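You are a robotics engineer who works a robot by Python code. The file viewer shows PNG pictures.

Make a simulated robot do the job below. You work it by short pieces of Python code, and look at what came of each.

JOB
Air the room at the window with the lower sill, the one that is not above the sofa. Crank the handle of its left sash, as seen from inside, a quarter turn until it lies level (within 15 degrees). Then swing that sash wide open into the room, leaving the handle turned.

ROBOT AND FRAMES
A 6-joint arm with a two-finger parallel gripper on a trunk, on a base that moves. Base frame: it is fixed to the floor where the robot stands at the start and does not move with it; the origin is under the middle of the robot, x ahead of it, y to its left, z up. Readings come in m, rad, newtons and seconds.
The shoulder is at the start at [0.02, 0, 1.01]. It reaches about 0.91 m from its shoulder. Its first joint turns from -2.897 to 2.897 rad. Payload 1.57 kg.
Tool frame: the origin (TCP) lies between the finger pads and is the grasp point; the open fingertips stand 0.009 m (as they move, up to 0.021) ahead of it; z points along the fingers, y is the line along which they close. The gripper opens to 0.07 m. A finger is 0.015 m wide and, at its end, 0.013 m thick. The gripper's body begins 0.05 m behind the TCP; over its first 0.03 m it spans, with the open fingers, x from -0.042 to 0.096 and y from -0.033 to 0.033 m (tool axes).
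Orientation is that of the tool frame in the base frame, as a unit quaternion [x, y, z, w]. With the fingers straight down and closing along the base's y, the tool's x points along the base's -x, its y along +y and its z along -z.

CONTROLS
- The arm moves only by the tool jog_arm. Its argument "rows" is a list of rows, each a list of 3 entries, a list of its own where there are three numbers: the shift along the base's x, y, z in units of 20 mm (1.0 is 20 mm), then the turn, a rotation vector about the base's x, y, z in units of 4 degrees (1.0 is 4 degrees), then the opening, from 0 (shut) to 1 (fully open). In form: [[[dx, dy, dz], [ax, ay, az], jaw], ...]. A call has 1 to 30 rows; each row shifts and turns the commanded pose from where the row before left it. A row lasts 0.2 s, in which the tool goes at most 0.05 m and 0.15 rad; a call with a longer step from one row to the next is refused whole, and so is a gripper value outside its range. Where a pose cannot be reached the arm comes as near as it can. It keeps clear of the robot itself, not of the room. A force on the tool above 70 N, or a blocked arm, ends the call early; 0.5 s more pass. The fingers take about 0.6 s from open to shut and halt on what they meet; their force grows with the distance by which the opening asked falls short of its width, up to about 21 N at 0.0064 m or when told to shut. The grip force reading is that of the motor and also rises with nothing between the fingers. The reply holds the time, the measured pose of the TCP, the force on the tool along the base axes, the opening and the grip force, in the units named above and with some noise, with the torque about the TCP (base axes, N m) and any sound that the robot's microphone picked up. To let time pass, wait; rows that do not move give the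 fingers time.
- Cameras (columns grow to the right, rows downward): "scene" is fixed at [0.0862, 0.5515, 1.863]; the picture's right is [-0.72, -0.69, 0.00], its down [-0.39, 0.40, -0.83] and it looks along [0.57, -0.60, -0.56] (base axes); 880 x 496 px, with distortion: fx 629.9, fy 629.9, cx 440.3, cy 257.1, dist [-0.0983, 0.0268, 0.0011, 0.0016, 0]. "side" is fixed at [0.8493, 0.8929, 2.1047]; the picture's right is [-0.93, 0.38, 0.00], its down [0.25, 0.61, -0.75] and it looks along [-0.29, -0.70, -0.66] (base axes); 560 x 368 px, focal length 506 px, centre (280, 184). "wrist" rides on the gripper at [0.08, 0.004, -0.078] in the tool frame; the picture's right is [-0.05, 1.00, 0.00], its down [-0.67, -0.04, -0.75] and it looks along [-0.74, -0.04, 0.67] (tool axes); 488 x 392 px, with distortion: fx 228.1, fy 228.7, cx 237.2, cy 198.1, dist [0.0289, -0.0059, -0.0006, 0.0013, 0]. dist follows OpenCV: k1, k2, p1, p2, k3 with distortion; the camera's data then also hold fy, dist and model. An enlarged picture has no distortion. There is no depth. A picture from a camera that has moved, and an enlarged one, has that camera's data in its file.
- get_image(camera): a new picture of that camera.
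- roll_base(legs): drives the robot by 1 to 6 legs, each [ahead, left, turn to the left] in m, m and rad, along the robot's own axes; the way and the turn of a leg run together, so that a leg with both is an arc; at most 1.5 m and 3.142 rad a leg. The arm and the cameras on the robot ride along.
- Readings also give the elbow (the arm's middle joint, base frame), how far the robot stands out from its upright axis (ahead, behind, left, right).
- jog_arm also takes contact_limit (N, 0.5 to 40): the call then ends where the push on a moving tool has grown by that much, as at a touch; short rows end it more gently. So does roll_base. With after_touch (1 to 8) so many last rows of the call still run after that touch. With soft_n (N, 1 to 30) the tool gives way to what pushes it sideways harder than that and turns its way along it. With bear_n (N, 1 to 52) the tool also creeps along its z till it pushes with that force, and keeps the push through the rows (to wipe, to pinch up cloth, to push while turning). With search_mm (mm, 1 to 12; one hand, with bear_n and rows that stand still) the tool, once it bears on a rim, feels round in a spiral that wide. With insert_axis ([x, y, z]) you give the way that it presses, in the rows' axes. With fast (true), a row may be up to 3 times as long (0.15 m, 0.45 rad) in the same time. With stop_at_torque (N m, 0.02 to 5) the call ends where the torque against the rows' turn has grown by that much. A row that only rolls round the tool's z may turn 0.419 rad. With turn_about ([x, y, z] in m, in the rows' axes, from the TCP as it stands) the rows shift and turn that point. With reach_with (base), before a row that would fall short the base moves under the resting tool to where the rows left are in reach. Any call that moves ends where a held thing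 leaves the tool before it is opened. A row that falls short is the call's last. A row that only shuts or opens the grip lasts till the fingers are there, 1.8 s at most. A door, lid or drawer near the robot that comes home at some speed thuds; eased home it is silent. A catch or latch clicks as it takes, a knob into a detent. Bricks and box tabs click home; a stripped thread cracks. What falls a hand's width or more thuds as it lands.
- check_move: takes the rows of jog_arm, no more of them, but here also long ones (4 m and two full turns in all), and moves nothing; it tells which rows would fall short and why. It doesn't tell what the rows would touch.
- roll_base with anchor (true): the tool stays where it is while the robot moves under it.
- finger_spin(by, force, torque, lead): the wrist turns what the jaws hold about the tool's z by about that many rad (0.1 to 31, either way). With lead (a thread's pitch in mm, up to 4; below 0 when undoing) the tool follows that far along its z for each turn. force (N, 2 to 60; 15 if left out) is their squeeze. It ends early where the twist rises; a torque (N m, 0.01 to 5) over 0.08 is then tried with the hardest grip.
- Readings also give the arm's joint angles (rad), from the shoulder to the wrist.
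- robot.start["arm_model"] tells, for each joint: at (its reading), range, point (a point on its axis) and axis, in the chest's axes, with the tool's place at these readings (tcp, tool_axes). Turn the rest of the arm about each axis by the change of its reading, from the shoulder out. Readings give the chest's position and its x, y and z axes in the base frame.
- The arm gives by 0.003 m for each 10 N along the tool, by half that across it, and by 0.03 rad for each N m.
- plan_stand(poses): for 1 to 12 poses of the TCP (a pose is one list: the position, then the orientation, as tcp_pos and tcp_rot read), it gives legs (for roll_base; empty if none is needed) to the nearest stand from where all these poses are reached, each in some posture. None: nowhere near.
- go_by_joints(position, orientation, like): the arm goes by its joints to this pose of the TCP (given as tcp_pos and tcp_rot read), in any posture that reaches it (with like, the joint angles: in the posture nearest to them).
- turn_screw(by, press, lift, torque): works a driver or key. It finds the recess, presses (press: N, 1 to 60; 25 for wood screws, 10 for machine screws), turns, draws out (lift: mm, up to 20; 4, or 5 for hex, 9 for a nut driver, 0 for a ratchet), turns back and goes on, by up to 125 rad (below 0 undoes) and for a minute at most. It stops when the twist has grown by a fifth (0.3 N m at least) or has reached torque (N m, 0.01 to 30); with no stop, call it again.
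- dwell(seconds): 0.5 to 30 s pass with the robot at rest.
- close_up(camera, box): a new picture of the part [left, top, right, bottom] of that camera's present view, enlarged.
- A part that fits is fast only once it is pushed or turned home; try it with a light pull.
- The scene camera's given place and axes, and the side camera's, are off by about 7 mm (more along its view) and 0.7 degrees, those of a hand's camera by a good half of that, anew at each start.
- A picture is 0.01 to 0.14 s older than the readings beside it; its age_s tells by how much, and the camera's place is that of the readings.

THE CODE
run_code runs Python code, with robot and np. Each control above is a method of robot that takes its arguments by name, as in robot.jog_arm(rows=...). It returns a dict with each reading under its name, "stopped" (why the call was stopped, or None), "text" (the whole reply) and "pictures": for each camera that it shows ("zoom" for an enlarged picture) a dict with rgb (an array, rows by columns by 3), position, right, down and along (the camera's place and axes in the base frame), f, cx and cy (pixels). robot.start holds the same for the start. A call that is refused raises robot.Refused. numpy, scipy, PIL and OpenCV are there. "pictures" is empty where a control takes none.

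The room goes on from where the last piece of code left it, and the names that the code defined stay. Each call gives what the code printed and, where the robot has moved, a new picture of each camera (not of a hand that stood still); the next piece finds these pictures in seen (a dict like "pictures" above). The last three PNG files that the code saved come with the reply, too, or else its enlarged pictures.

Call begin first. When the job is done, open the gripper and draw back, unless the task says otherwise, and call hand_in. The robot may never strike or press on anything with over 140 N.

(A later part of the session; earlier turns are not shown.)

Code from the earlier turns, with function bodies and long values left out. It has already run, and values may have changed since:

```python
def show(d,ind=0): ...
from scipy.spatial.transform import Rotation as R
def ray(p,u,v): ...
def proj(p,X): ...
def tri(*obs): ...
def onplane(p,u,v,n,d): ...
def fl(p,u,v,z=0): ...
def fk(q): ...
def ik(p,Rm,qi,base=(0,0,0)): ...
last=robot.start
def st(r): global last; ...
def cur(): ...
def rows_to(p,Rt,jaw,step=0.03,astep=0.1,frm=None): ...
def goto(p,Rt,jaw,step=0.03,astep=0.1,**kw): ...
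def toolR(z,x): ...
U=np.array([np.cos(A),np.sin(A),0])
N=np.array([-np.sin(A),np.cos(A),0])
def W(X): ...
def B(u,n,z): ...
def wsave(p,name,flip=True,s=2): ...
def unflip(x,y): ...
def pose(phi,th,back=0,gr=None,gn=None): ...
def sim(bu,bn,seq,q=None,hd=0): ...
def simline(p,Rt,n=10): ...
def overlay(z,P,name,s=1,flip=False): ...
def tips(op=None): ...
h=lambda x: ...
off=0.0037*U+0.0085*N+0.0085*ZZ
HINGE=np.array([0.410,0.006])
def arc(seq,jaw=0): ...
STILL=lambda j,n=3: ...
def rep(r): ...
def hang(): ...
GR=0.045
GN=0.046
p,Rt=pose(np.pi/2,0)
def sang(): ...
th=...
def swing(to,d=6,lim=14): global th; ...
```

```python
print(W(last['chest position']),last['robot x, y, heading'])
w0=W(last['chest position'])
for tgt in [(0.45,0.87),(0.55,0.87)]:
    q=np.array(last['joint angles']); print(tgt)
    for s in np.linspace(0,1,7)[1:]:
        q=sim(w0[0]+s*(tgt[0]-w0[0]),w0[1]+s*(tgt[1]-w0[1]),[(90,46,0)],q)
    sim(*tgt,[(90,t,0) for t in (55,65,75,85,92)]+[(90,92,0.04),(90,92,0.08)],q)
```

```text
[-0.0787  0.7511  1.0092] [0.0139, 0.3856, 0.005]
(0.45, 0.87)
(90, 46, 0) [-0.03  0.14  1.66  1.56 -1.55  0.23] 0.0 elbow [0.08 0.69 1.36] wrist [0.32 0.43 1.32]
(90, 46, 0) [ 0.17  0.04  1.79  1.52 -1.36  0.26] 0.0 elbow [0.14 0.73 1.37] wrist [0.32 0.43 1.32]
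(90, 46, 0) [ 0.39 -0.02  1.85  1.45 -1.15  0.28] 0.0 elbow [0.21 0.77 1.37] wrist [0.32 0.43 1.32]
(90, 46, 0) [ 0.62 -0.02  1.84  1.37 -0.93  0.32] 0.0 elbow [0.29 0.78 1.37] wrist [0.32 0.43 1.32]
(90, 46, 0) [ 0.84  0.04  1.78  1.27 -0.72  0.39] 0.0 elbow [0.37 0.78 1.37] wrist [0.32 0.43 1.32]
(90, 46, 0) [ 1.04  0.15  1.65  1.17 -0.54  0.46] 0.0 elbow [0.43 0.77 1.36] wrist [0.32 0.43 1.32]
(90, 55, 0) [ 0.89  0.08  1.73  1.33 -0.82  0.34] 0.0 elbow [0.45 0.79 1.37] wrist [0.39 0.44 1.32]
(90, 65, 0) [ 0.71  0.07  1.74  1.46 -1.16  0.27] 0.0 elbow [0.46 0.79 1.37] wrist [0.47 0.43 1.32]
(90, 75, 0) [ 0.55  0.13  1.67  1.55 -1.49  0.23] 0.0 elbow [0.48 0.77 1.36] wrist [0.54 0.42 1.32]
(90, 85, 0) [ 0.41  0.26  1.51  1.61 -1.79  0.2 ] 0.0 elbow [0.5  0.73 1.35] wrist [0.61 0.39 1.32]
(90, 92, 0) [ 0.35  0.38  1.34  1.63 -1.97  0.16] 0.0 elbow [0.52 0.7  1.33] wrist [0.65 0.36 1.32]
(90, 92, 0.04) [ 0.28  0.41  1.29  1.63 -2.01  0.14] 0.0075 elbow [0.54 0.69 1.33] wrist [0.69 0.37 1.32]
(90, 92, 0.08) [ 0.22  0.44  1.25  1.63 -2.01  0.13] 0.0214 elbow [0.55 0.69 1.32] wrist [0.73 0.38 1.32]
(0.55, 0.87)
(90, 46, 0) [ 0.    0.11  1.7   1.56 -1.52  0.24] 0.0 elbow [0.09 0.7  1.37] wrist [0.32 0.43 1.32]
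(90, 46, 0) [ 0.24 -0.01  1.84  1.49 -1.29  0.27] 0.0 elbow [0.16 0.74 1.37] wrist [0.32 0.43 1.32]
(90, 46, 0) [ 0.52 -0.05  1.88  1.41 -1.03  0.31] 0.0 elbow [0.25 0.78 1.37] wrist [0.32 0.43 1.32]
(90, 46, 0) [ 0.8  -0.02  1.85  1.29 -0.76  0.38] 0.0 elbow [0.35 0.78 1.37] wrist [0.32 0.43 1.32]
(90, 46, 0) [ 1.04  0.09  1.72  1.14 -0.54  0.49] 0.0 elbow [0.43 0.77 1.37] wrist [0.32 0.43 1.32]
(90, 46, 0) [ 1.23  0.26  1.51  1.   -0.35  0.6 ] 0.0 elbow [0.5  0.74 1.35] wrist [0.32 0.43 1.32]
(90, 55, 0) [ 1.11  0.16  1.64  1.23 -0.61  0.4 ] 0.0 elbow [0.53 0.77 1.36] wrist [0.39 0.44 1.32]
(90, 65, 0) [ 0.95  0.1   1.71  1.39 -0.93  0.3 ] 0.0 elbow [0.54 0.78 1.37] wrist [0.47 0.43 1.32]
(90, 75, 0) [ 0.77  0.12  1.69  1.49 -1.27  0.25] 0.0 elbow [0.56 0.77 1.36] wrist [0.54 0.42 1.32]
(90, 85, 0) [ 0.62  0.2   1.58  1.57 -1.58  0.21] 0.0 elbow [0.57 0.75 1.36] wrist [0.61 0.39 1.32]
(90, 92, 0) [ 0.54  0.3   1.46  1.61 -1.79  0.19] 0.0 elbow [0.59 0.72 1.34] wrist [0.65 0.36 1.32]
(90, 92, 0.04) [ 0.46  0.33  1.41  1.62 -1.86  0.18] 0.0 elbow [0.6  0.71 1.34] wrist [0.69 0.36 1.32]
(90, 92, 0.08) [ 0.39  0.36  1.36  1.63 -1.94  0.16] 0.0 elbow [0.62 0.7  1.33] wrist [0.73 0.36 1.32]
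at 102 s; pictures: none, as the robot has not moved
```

```python
r=rep(robot.jog_arm(rows=STILL(0.3,1)+STILL(0.7,4)))
wg=robot.get_image(camera='wrist')['pictures']['wrist']
rows=arc([(90,46,b_) for b_ in np.linspace(0,0.06,7)],0.7)
print(robot.check_move(rows=rows)['text'])
r=rep(robot.jog_arm(rows=rows,contact_limit=8))
s1=robot.get_image(camera='scene')['pictures']['scene']
robot.dwell(seconds=2)
s2=robot.get_image(camera='scene')['pictures']['scene']
print(np.abs(s1['rgb'].astype(int)-s2['rgb']).mean(), (np.abs(s1['rgb'].astype(int)-s2['rgb']).max(2)>40).sum())
```

```text
t 104.6 stop None tcp [0.5326, 0.2838, 1.3169] F [-0.8, 0.6, -1.3] T [0.02, 0.01, -0.01] open 0.0487 grip 0.0 q [-0.178, 0.281, 0.0, 1.478, 1.593, -1.705, 0.188]
  W [0.1851 0.2965 1.3169] F(u,n,z) [ 0.1 -0.4 -0.8] F tool [ 0.3 -0.7  0.2] T tool [ 0.02 -0.01 -0.01]
every row is in reach
t 107.5 stop None tcp [0.529, 0.3439, 1.3182] F [0.6, 0.2, -0.8] T [0.04, -0.02, 0.0] open 0.0487 grip 0.0 q [-0.295, 0.311, 0.0, 1.433, 1.613, -1.82, 0.175]
  W [0.2278 0.3389 1.3182] F(u,n,z) [ 0.5 -0.3 -0.8] F tool [ 0.6 -0.8 -0.2] T tool [0.04 0.   0.02]
2.4603196786412513 95
at 110 s; pictures: scene, wrist, side
```

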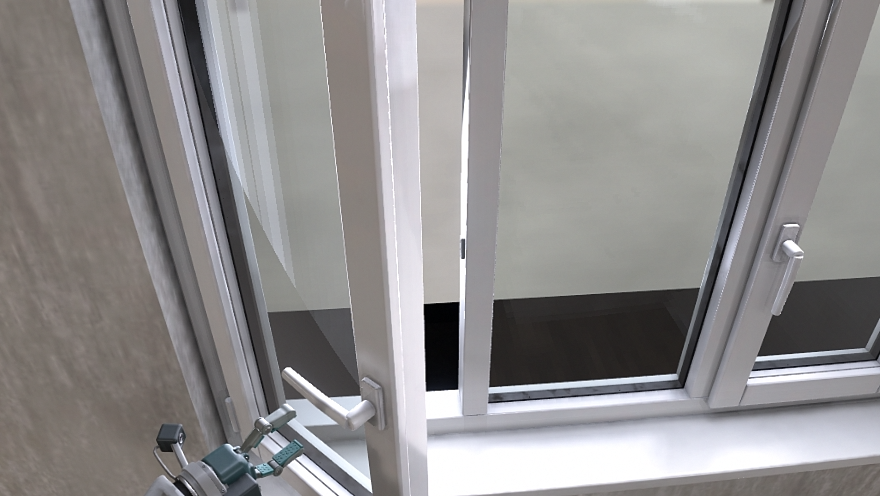

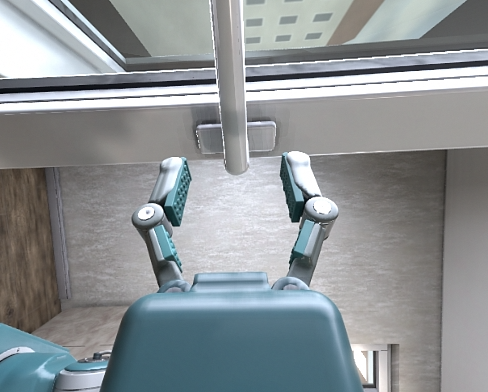

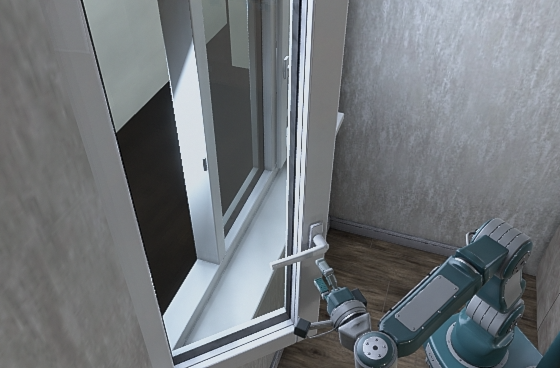

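```python
wpre=robot.get_image(camera='wrist')['pictures']['wrist']
d=B(0.57,0.87,0)-np.array([last['robot x, y, heading'][0],last['robot x, y, heading'][1],0])
d=R.from_euler('z',-last['robot x, y, heading'][2]).apply(d); print(d)
r=rep(robot.roll_base(legs=[[float(d[0]),float(d[1]),0]],anchor=True))
print(r['text']); print(W(r['chest position']))
wpost=robot.get_image(camera='wrist')['pictures']['wrist']
```

```text
[0.3449 0.5641 0.    ]
t 123.0 stop None tcp [0.5296, 0.3432, 1.3182] F [-0.4, 0.1, -0.5] T [-0.03, -0.01, 0.03] open 0.0487 grip 0.0 q [1.248, 0.124, 0.0, 1.679, 0.895, -0.363, 0.707]
  W [0.2277 0.338  1.3182] F(u,n,z) [-0.2  0.4 -0.5] F tool [-0.4 -0.5 -0.1] T tool [-0.03  0.03  0.01]
clock: 123.0
tcp_pos: [0.5296, 0.3432, 1.3182]
tcp_rot: [0.706, 0.015, 0.015, 0.707]
ft_force: [-0.4, 0.1, -0.5]
torque: [-0.03, -0.01, 0.03]
opening: 0.0487
grasp_force: 0.0
joint angles: [1.248, 0.124, 0.0, 1.679, 0.895, -0.363, 0.707]
elbow: [0.4061, 0.872, 1.3658]
robot x, y, heading: [0.3594, 0.9538, 0.0]
stands out: [0.374, 0.362, 0.326, 0.625]
chest position: [0.3589, 0.9512, 1.0079]
chest axes: [[1.0, 0.0017, -0.0004], [-0.0017, 1.0, 0.0006], [0.0004, -0.0006, 1.0]]
[0.5718 0.8675 1.0079]
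at 123 s; pictures: scene, wrist, side
```

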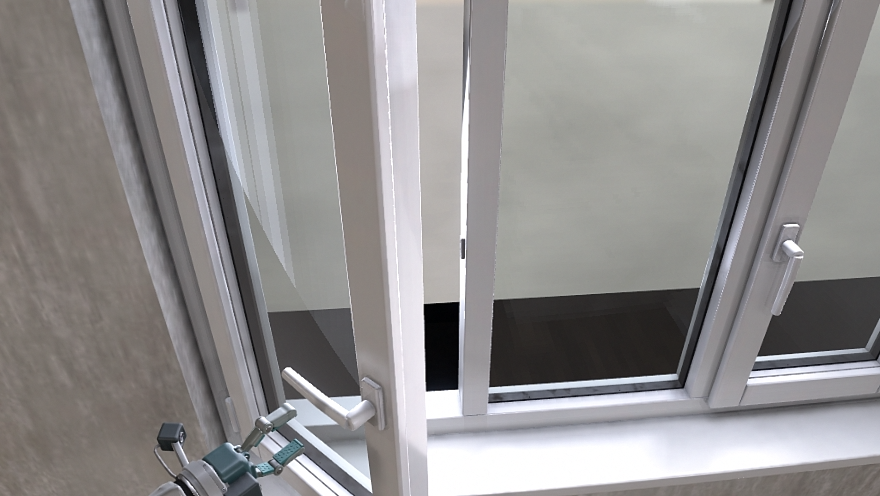

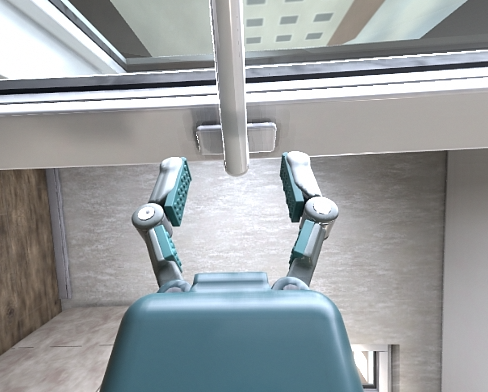

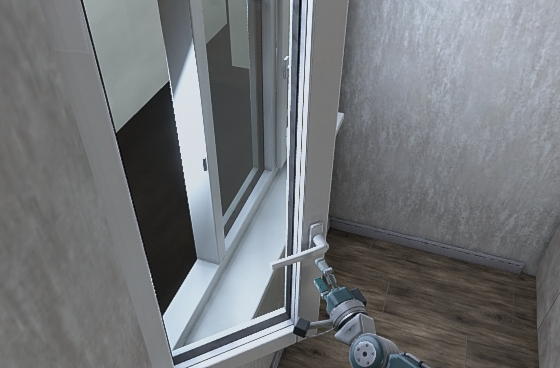

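```python
r=rep(robot.jog_arm(rows=arc([(90,46,b_) for b_ in np.linspace(0.06,0,7)],0.7),contact_limit=8))
if not r['stopped']:
    r=rep(robot.jog_arm(rows=STILL(0.35,1)+STILL(0,5)))
    print(robot.check_move(rows=arc([(90,a) for a in np.linspace(th,90,20)]))['text'])
    if 0.014<r['opening']<0.02: swing(76)
```

```text
t 126.5 stop None tcp [0.5325, 0.2845, 1.32] F [-1.2, -0.2, -0.6] T [0.04, 0.01, 0.02] open 0.0487 grip 0.0 q [1.278, 0.278, 0.0, 1.475, 0.953, -0.311, 0.641]
  W [0.1855 0.2971 1.32  ] F(u,n,z) [-0.9  0.8 -0.6] F tool [-1.2 -0.6  0.1] T tool [ 0.04  0.02 -0.01]
t 128.7 stop None tcp [0.534, 0.2842, 1.3177] F [0.2, -0.4, -0.7] T [0.09, 0.0, -0.11] open 0.0164 grip 21.2 q [1.276, 0.278, 0.0, 1.477, 0.956, -0.311, 0.635]
  W [0.1863 0.2957 1.3177] F(u,n,z) [-0.3 -0.1  0.1] F tool [-0.1  0.1  0.3] T tool [ 0.09 -0.11  0.  ]
every row is in reach
t 130.9 stop None tcp [0.5375, 0.323, 1.3187] F [-0.9, 0.9, -4.9] T [0.01, -0.02, -0.04] open 0.0164 grip 21.3 q [1.203, 0.199, 0.0, 1.581, 1.145, -0.473, 0.471]
  W [0.2177 0.3187 1.3187] F(u,n,z) [ 0.3  0.4 -1.7] F tool [-0.1 -1.7 -0.5] T tool [ 0.01 -0.04  0.02]
   cmd 52.0 real (52.2, -0.0001)
t 132.6 stop None tcp [0.5469, 0.3612, 1.3177] F [1.7, -0.1, -4.9] T [0.05, -0.11, -0.09] open 0.0164 grip 20.9 q [1.115, 0.14, 0.0, 1.655, 1.276, -0.651, 0.367]
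  W [0.2526 0.3369 1.3177] F(u,n,z) [ 0.8 -0.3 -5.2] F tool [ 0.7 -5.2 -0.5] T tool [ 0.07 -0.09  0.1 ]
   cmd 58.0 real (58.3, -0.0008)
t 134.3 stop None tcp [0.5602, 0.3966, 1.3186] F [1.6, -0.8, -6.9] T [-0.04, -0.07, 0.03] open 0.0164 grip 20.8 q [1.016, 0.106, 0.0, 1.698, 1.363, -0.852, 0.309]
  W [0.288  0.3502 1.3186] F(u,n,z) [ 1.6 -2.1 -7. ] F tool [ 2.6 -7.  -0.5] T tool [-0.02  0.03  0.08]
   cmd 64.0 real (64.2, -0.002)
t 136.0 stop None tcp [0.5758, 0.4314, 1.3183] F [2.0, -0.7, -4.7] T [0.0, -0.02, 0.0] open 0.0164 grip 20.6 q [0.909, 0.098, 0.0, 1.707, 1.436, -1.056, 0.269]
  W [0.3245 0.3615 1.3183] F(u,n,z) [ 1.2 -2.9 -4.5] F tool [ 3.1 -4.5 -0.1] T tool [0.01 0.   0.02]
   cmd 70.0 real (70.2, -0.0016)
t 137.7 stop None tcp [0.5955, 0.4647, 1.3167] F [3.3, -1.8, -7.0] T [-0.05, -0.13, -0.02] open 0.0164 grip 21.1 q [0.806, 0.113, 0.0, 1.688, 1.496, -1.255, 0.239]
  W [0.3625 0.3687 1.3167] F(u,n,z) [ 0.7 -3.7 -7.2] F tool [ 3.8 -7.2  0.2] T tool [ 0.02 -0.02  0.14]
   cmd 76.0 real (76.3, -0.0014)
at 138 s; pictures: scene, wrist, side
```

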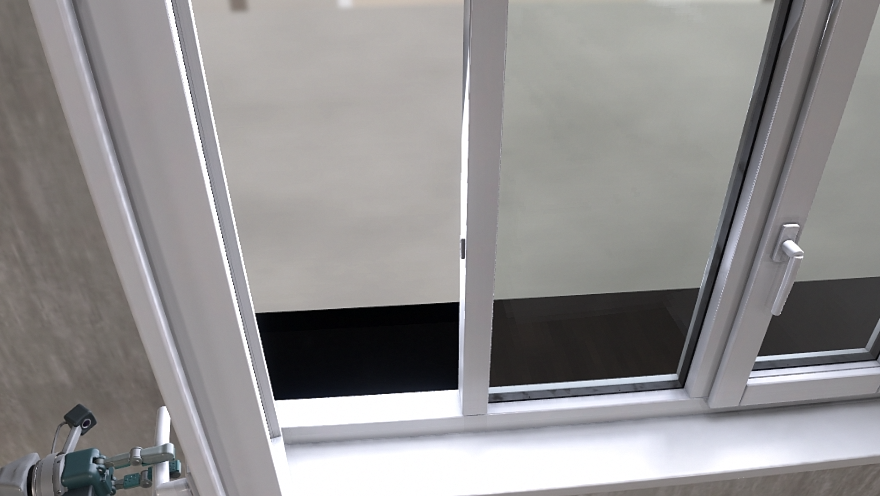

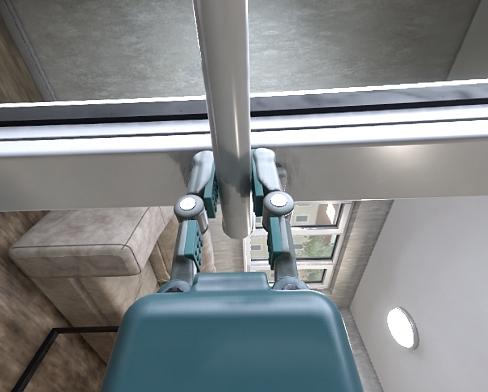

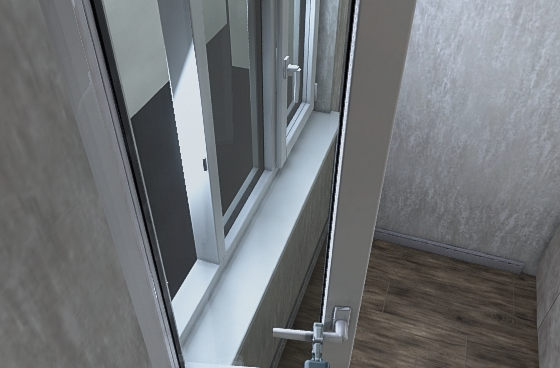

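```python
while th<88-1e-6:
    r=rep(robot.jog_arm(rows=arc([(90,th+a) for a in (0,0.7,1.4,2)])+STILL(0,3)))
    th+=2; print('   cmd',th,'real',sang())
    Ft=cur()[1].inv().apply(r.get('mean force',r['ft_force']))
    if r['stopped'] or abs(Ft[2])>4 or np.linalg.norm(Ft)>15: break
```

```text
t 139.0 stop None tcp [0.6022, 0.4751, 1.318] F [3.1, -2.8, -8.1] T [-0.01, -0.09, -0.05] open 0.0164 grip 20.4 q [0.775, 0.124, 0.0, 1.676, 1.511, -1.319, 0.236]
  W [0.3747 0.3705 1.318 ] F(u,n,z) [-0.1 -4.2 -7. ] F tool [ 4.1 -7.   1. ] T tool [ 0.04 -0.05  0.08]
   cmd 78.0 real (78.2, -0.001)
t 140.3 stop None tcp [0.6102, 0.4844, 1.3185] F [2.5, -4.4, -6.9] T [0.07, -0.07, -0.02] open 0.0164 grip 20.5 q [0.744, 0.136, 0.0, 1.66, 1.529, -1.382, 0.227]
  W [0.387  0.3706 1.3185] F(u,n,z) [-0.5 -5.4 -6.8] F tool [ 5.3 -6.7  1.4] T tool [ 0.1  -0.02  0.02]
   cmd 80.0 real (80.1, -0.0018)
t 141.8 stop None tcp [0.6124, 0.4891, 1.3174] F [-7.6, -15.8, -7.3] T [0.0, -0.07, 0.01] open 0.0164 grip 21.1 q [0.721, 0.148, 0.0, 1.642, 1.541, -1.436, 0.222]
  W [0.392  0.3721 1.3174] F(u,n,z) [-16.9  -5.8  -7.8] F tool [ 3.5 -7.8 17.6] T tool [0.04 0.01 0.06]
   cmd 82.0 real (80.9, -0.0007)
at 142 s; pictures: scene, wrist, side
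```

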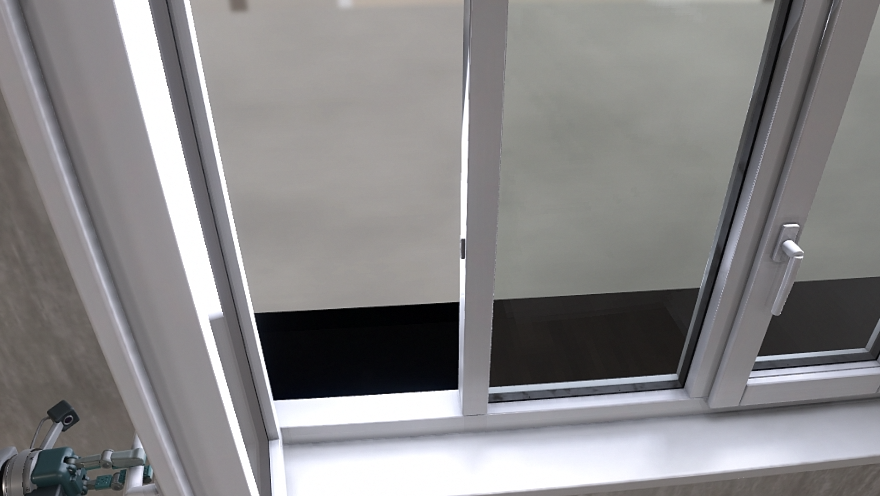

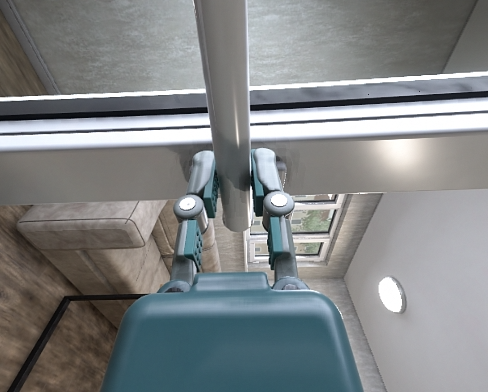

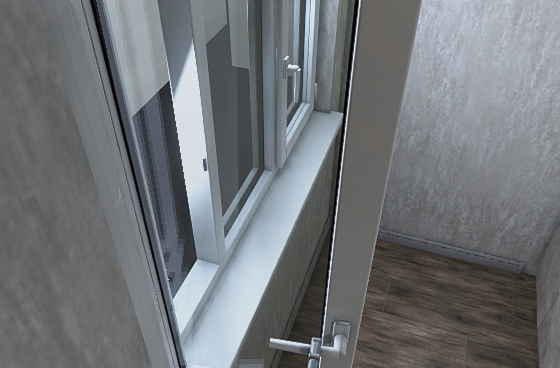

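```python
for i in range(5):
    r=rep(robot.jog_arm(rows=arc([(90,th),(90,th-0.35)])+STILL(0,3))); th-=0.35
    Ft=cur()[1].inv().apply(r.get('mean force',r['ft_force']))
    if Ft[2]<4: break
r=rep(robot.jog_arm(rows=STILL(0.3,2)+STILL(0.5,1)+STILL(0.8,4)))
rows=arc([(90,th,b_) for b_ in np.linspace(0,0.12,11)],0.8)
print(robot.check_move(rows=rows)['text'])
r=rep(robot.jog_arm(rows=rows,contact_limit=8))
```

```text
t 142.7 stop None tcp [0.6124, 0.4892, 1.3174] F [-4.4, -12.7, -7.2] T [0.0, -0.1, -0.01] open 0.0164 grip 21.0 q [0.723, 0.148, 0.0, 1.642, 1.541, -1.435, 0.222]
  W [0.392  0.3721 1.3174] F(u,n,z) [-13.4  -5.6  -7.8] F tool [ 3.8 -7.7 14.1] T tool [ 0.06 -0.01  0.08]
t 143.6 stop None tcp [0.6124, 0.4892, 1.3174] F [-3.0, -8.3, -8.4] T [0.07, -0.14, -0.02] open 0.0164 grip 20.7 q [0.726, 0.148, 0.0, 1.646, 1.536, -1.428, 0.223]
  W [0.392  0.3721 1.3174] F(u,n,z) [-8.2 -3.2 -8.2] F tool [ 2.  -8.2  8.6] T tool [ 0.14 -0.02  0.08]
t 144.5 stop None tcp [0.6123, 0.4893, 1.3174] F [-0.5, -4.4, -7.7] T [0.05, -0.14, -0.08] open 0.0164 grip 20.3 q [0.728, 0.147, 0.0, 1.646, 1.539, -1.421, 0.223]
  W [0.392  0.3723 1.3174] F(u,n,z) [-3.1 -2.6 -8.1] F tool [ 2.1 -8.1  3.5] T tool [ 0.12 -0.08  0.09]
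t 148.4 stop None tcp [0.612, 0.4916, 1.3161] F [0.5, -0.2, -0.6] T [0.01, 0.0, 0.0] open 0.0559 grip 0.0 q [0.733, 0.145, 0.0, 1.656, 1.536, -1.408, 0.227]
  W [0.3936 0.374  1.3161] F(u,n,z) [-0.1 -0.3 -0.5] F tool [ 0.2 -0.5  0.1] T tool [ 0.01  0.   -0.01]
every row is in reach
t 153.8 stop None tcp [0.6759, 0.5917, 1.3192] F [-0.5, 0.6, -0.4] T [0.01, 0.01, -0.04] open 0.0559 grip 0.0 q [0.463, 0.134, 0.0, 1.662, 1.597, -1.672, 0.222]
  W [0.511  0.3921 1.3192] F(u,n,z) [ 0.1  0.8 -0.4] F tool [-0.7 -0.4 -0.2] T tool [ 0.   -0.04 -0.01]
at 154 s; pictures: scene, wrist, side
```

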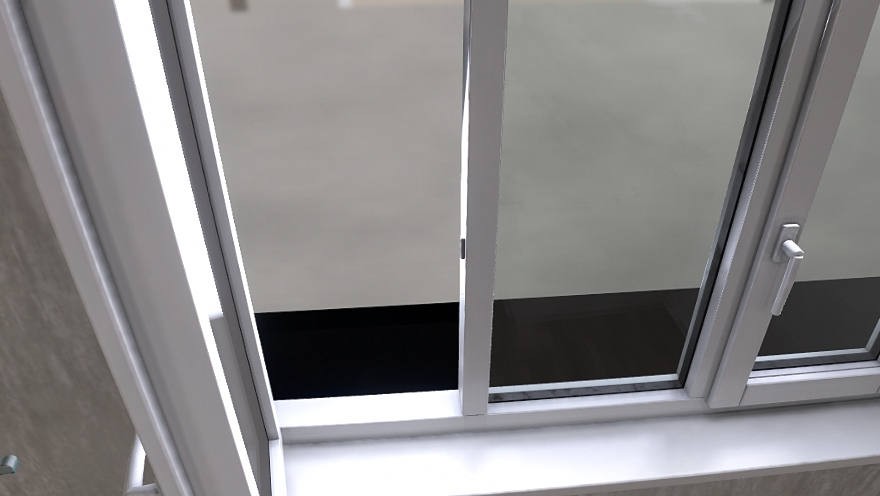

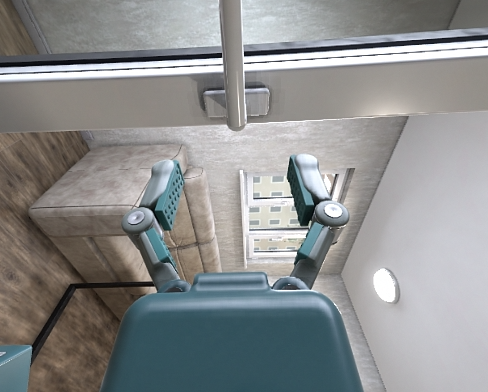

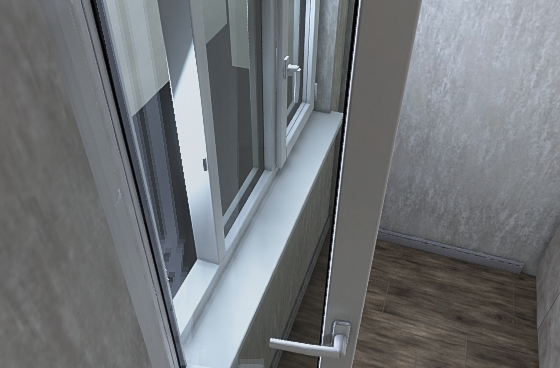

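```python
wA=robot.get_image(camera='wrist')['pictures']['wrist']
sA=robot.get_image(camera='side')['pictures']['side']
d=0.2*U+0.1*N
r=rep(robot.roll_base(legs=[[float(d[0]),float(d[1]),0]]))
r=rep(robot.jog_arm(rows=STILL(1,3)))
robot.dwell(seconds=6)
sB=robot.get_image(camera='side')['pictures']['side']
print('side change px',(np.abs(sA['rgb'].astype(int)-sB['rgb']).max(2)>40).sum())
zs=robot.close_up(camera='side',box=[255,305,365,368])['pictures']['zoom']
wB=robot.get_image(camera='wrist')['pictures']['wrist']
ends=[pose(np.pi/2,np.radians(80.3),0,gr=g,gn=0.045)[0] for g in (0,0.06,0.12)]
overlay(wB,ends,'wB.png',2)
overlay(zs,np.array(ends)-off,'zs.png',2)
```

```text
t 156.2 stop None tcp [0.7316, 0.818, 1.3212] F [0.0, 2.2, 0.8] T [0.02, 0.0, 0.05] open 0.0559 grip 0.0 q [0.461, 0.134, 0.0, 1.665, 1.592, -1.674, 0.229]
  W [0.7177 0.4996 1.3212] F(u,n,z) [1.7 1.5 0.8] F tool [-1.2  0.8 -1.8] T tool [ 0.02  0.05 -0.01]
t 157.5 stop None tcp [0.7325, 0.8122, 1.3196] F [0.3, 0.0, -0.1] T [0.03, 0.0, 0.01] open 0.0701 grip 0.1 q [0.459, 0.134, 0.0, 1.667, 1.592, -1.676, 0.229]
  W [0.714  0.4951 1.3196] F(u,n,z) [-0.  -0.2 -0. ] F tool [ 0.2 -0.   0. ] T tool [ 0.03  0.01 -0.02]
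side change px 0
wB.png [[233.4, -3.3], [230.4, -72.2], [226.2, -168.3]]
zs.png [[438.6, 289.0], [263.3, 263.2], [90.9, 237.8]]
at 163 s; pictures: scene, wrist, side, wB.png, zs.png
```

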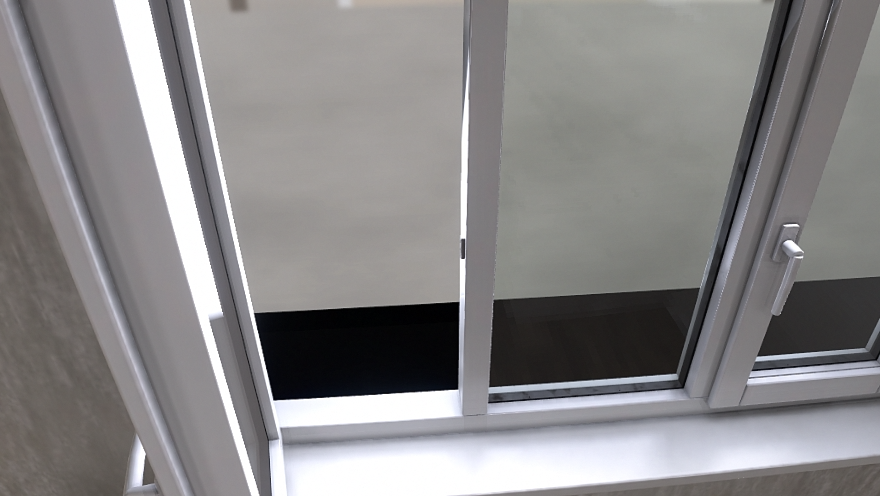

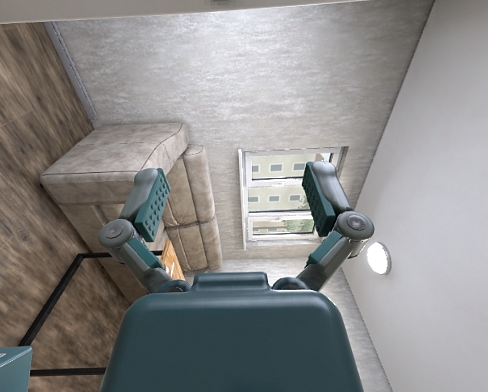

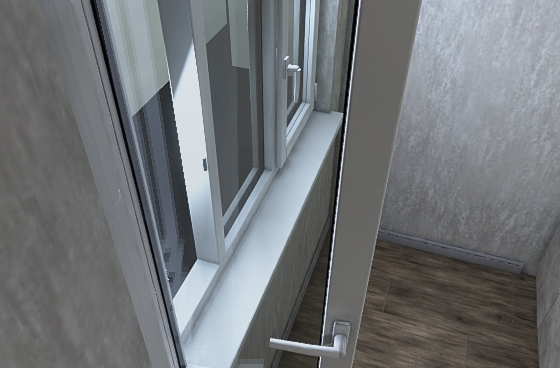

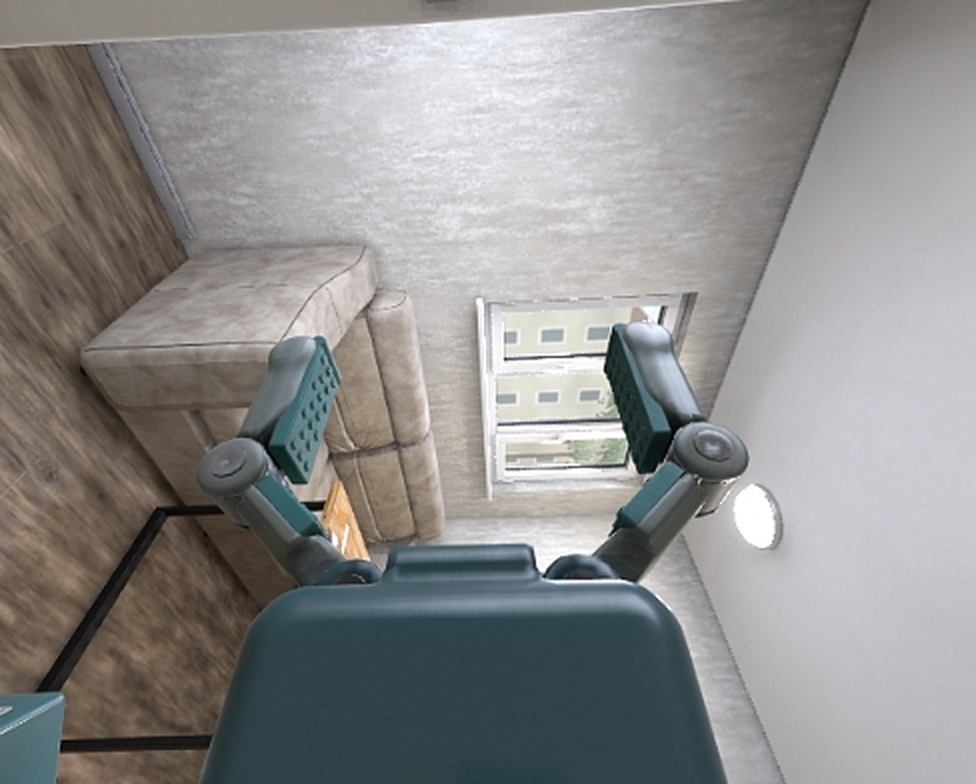

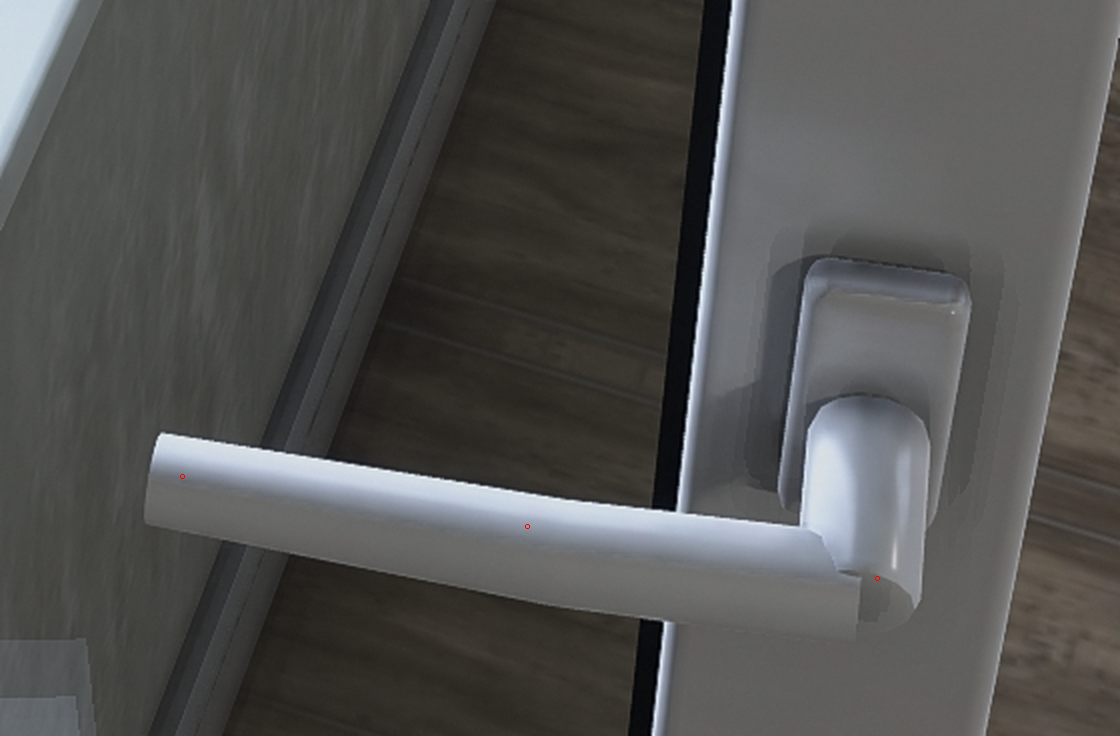

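Request:
hand_in()

```text
Handed in.
```

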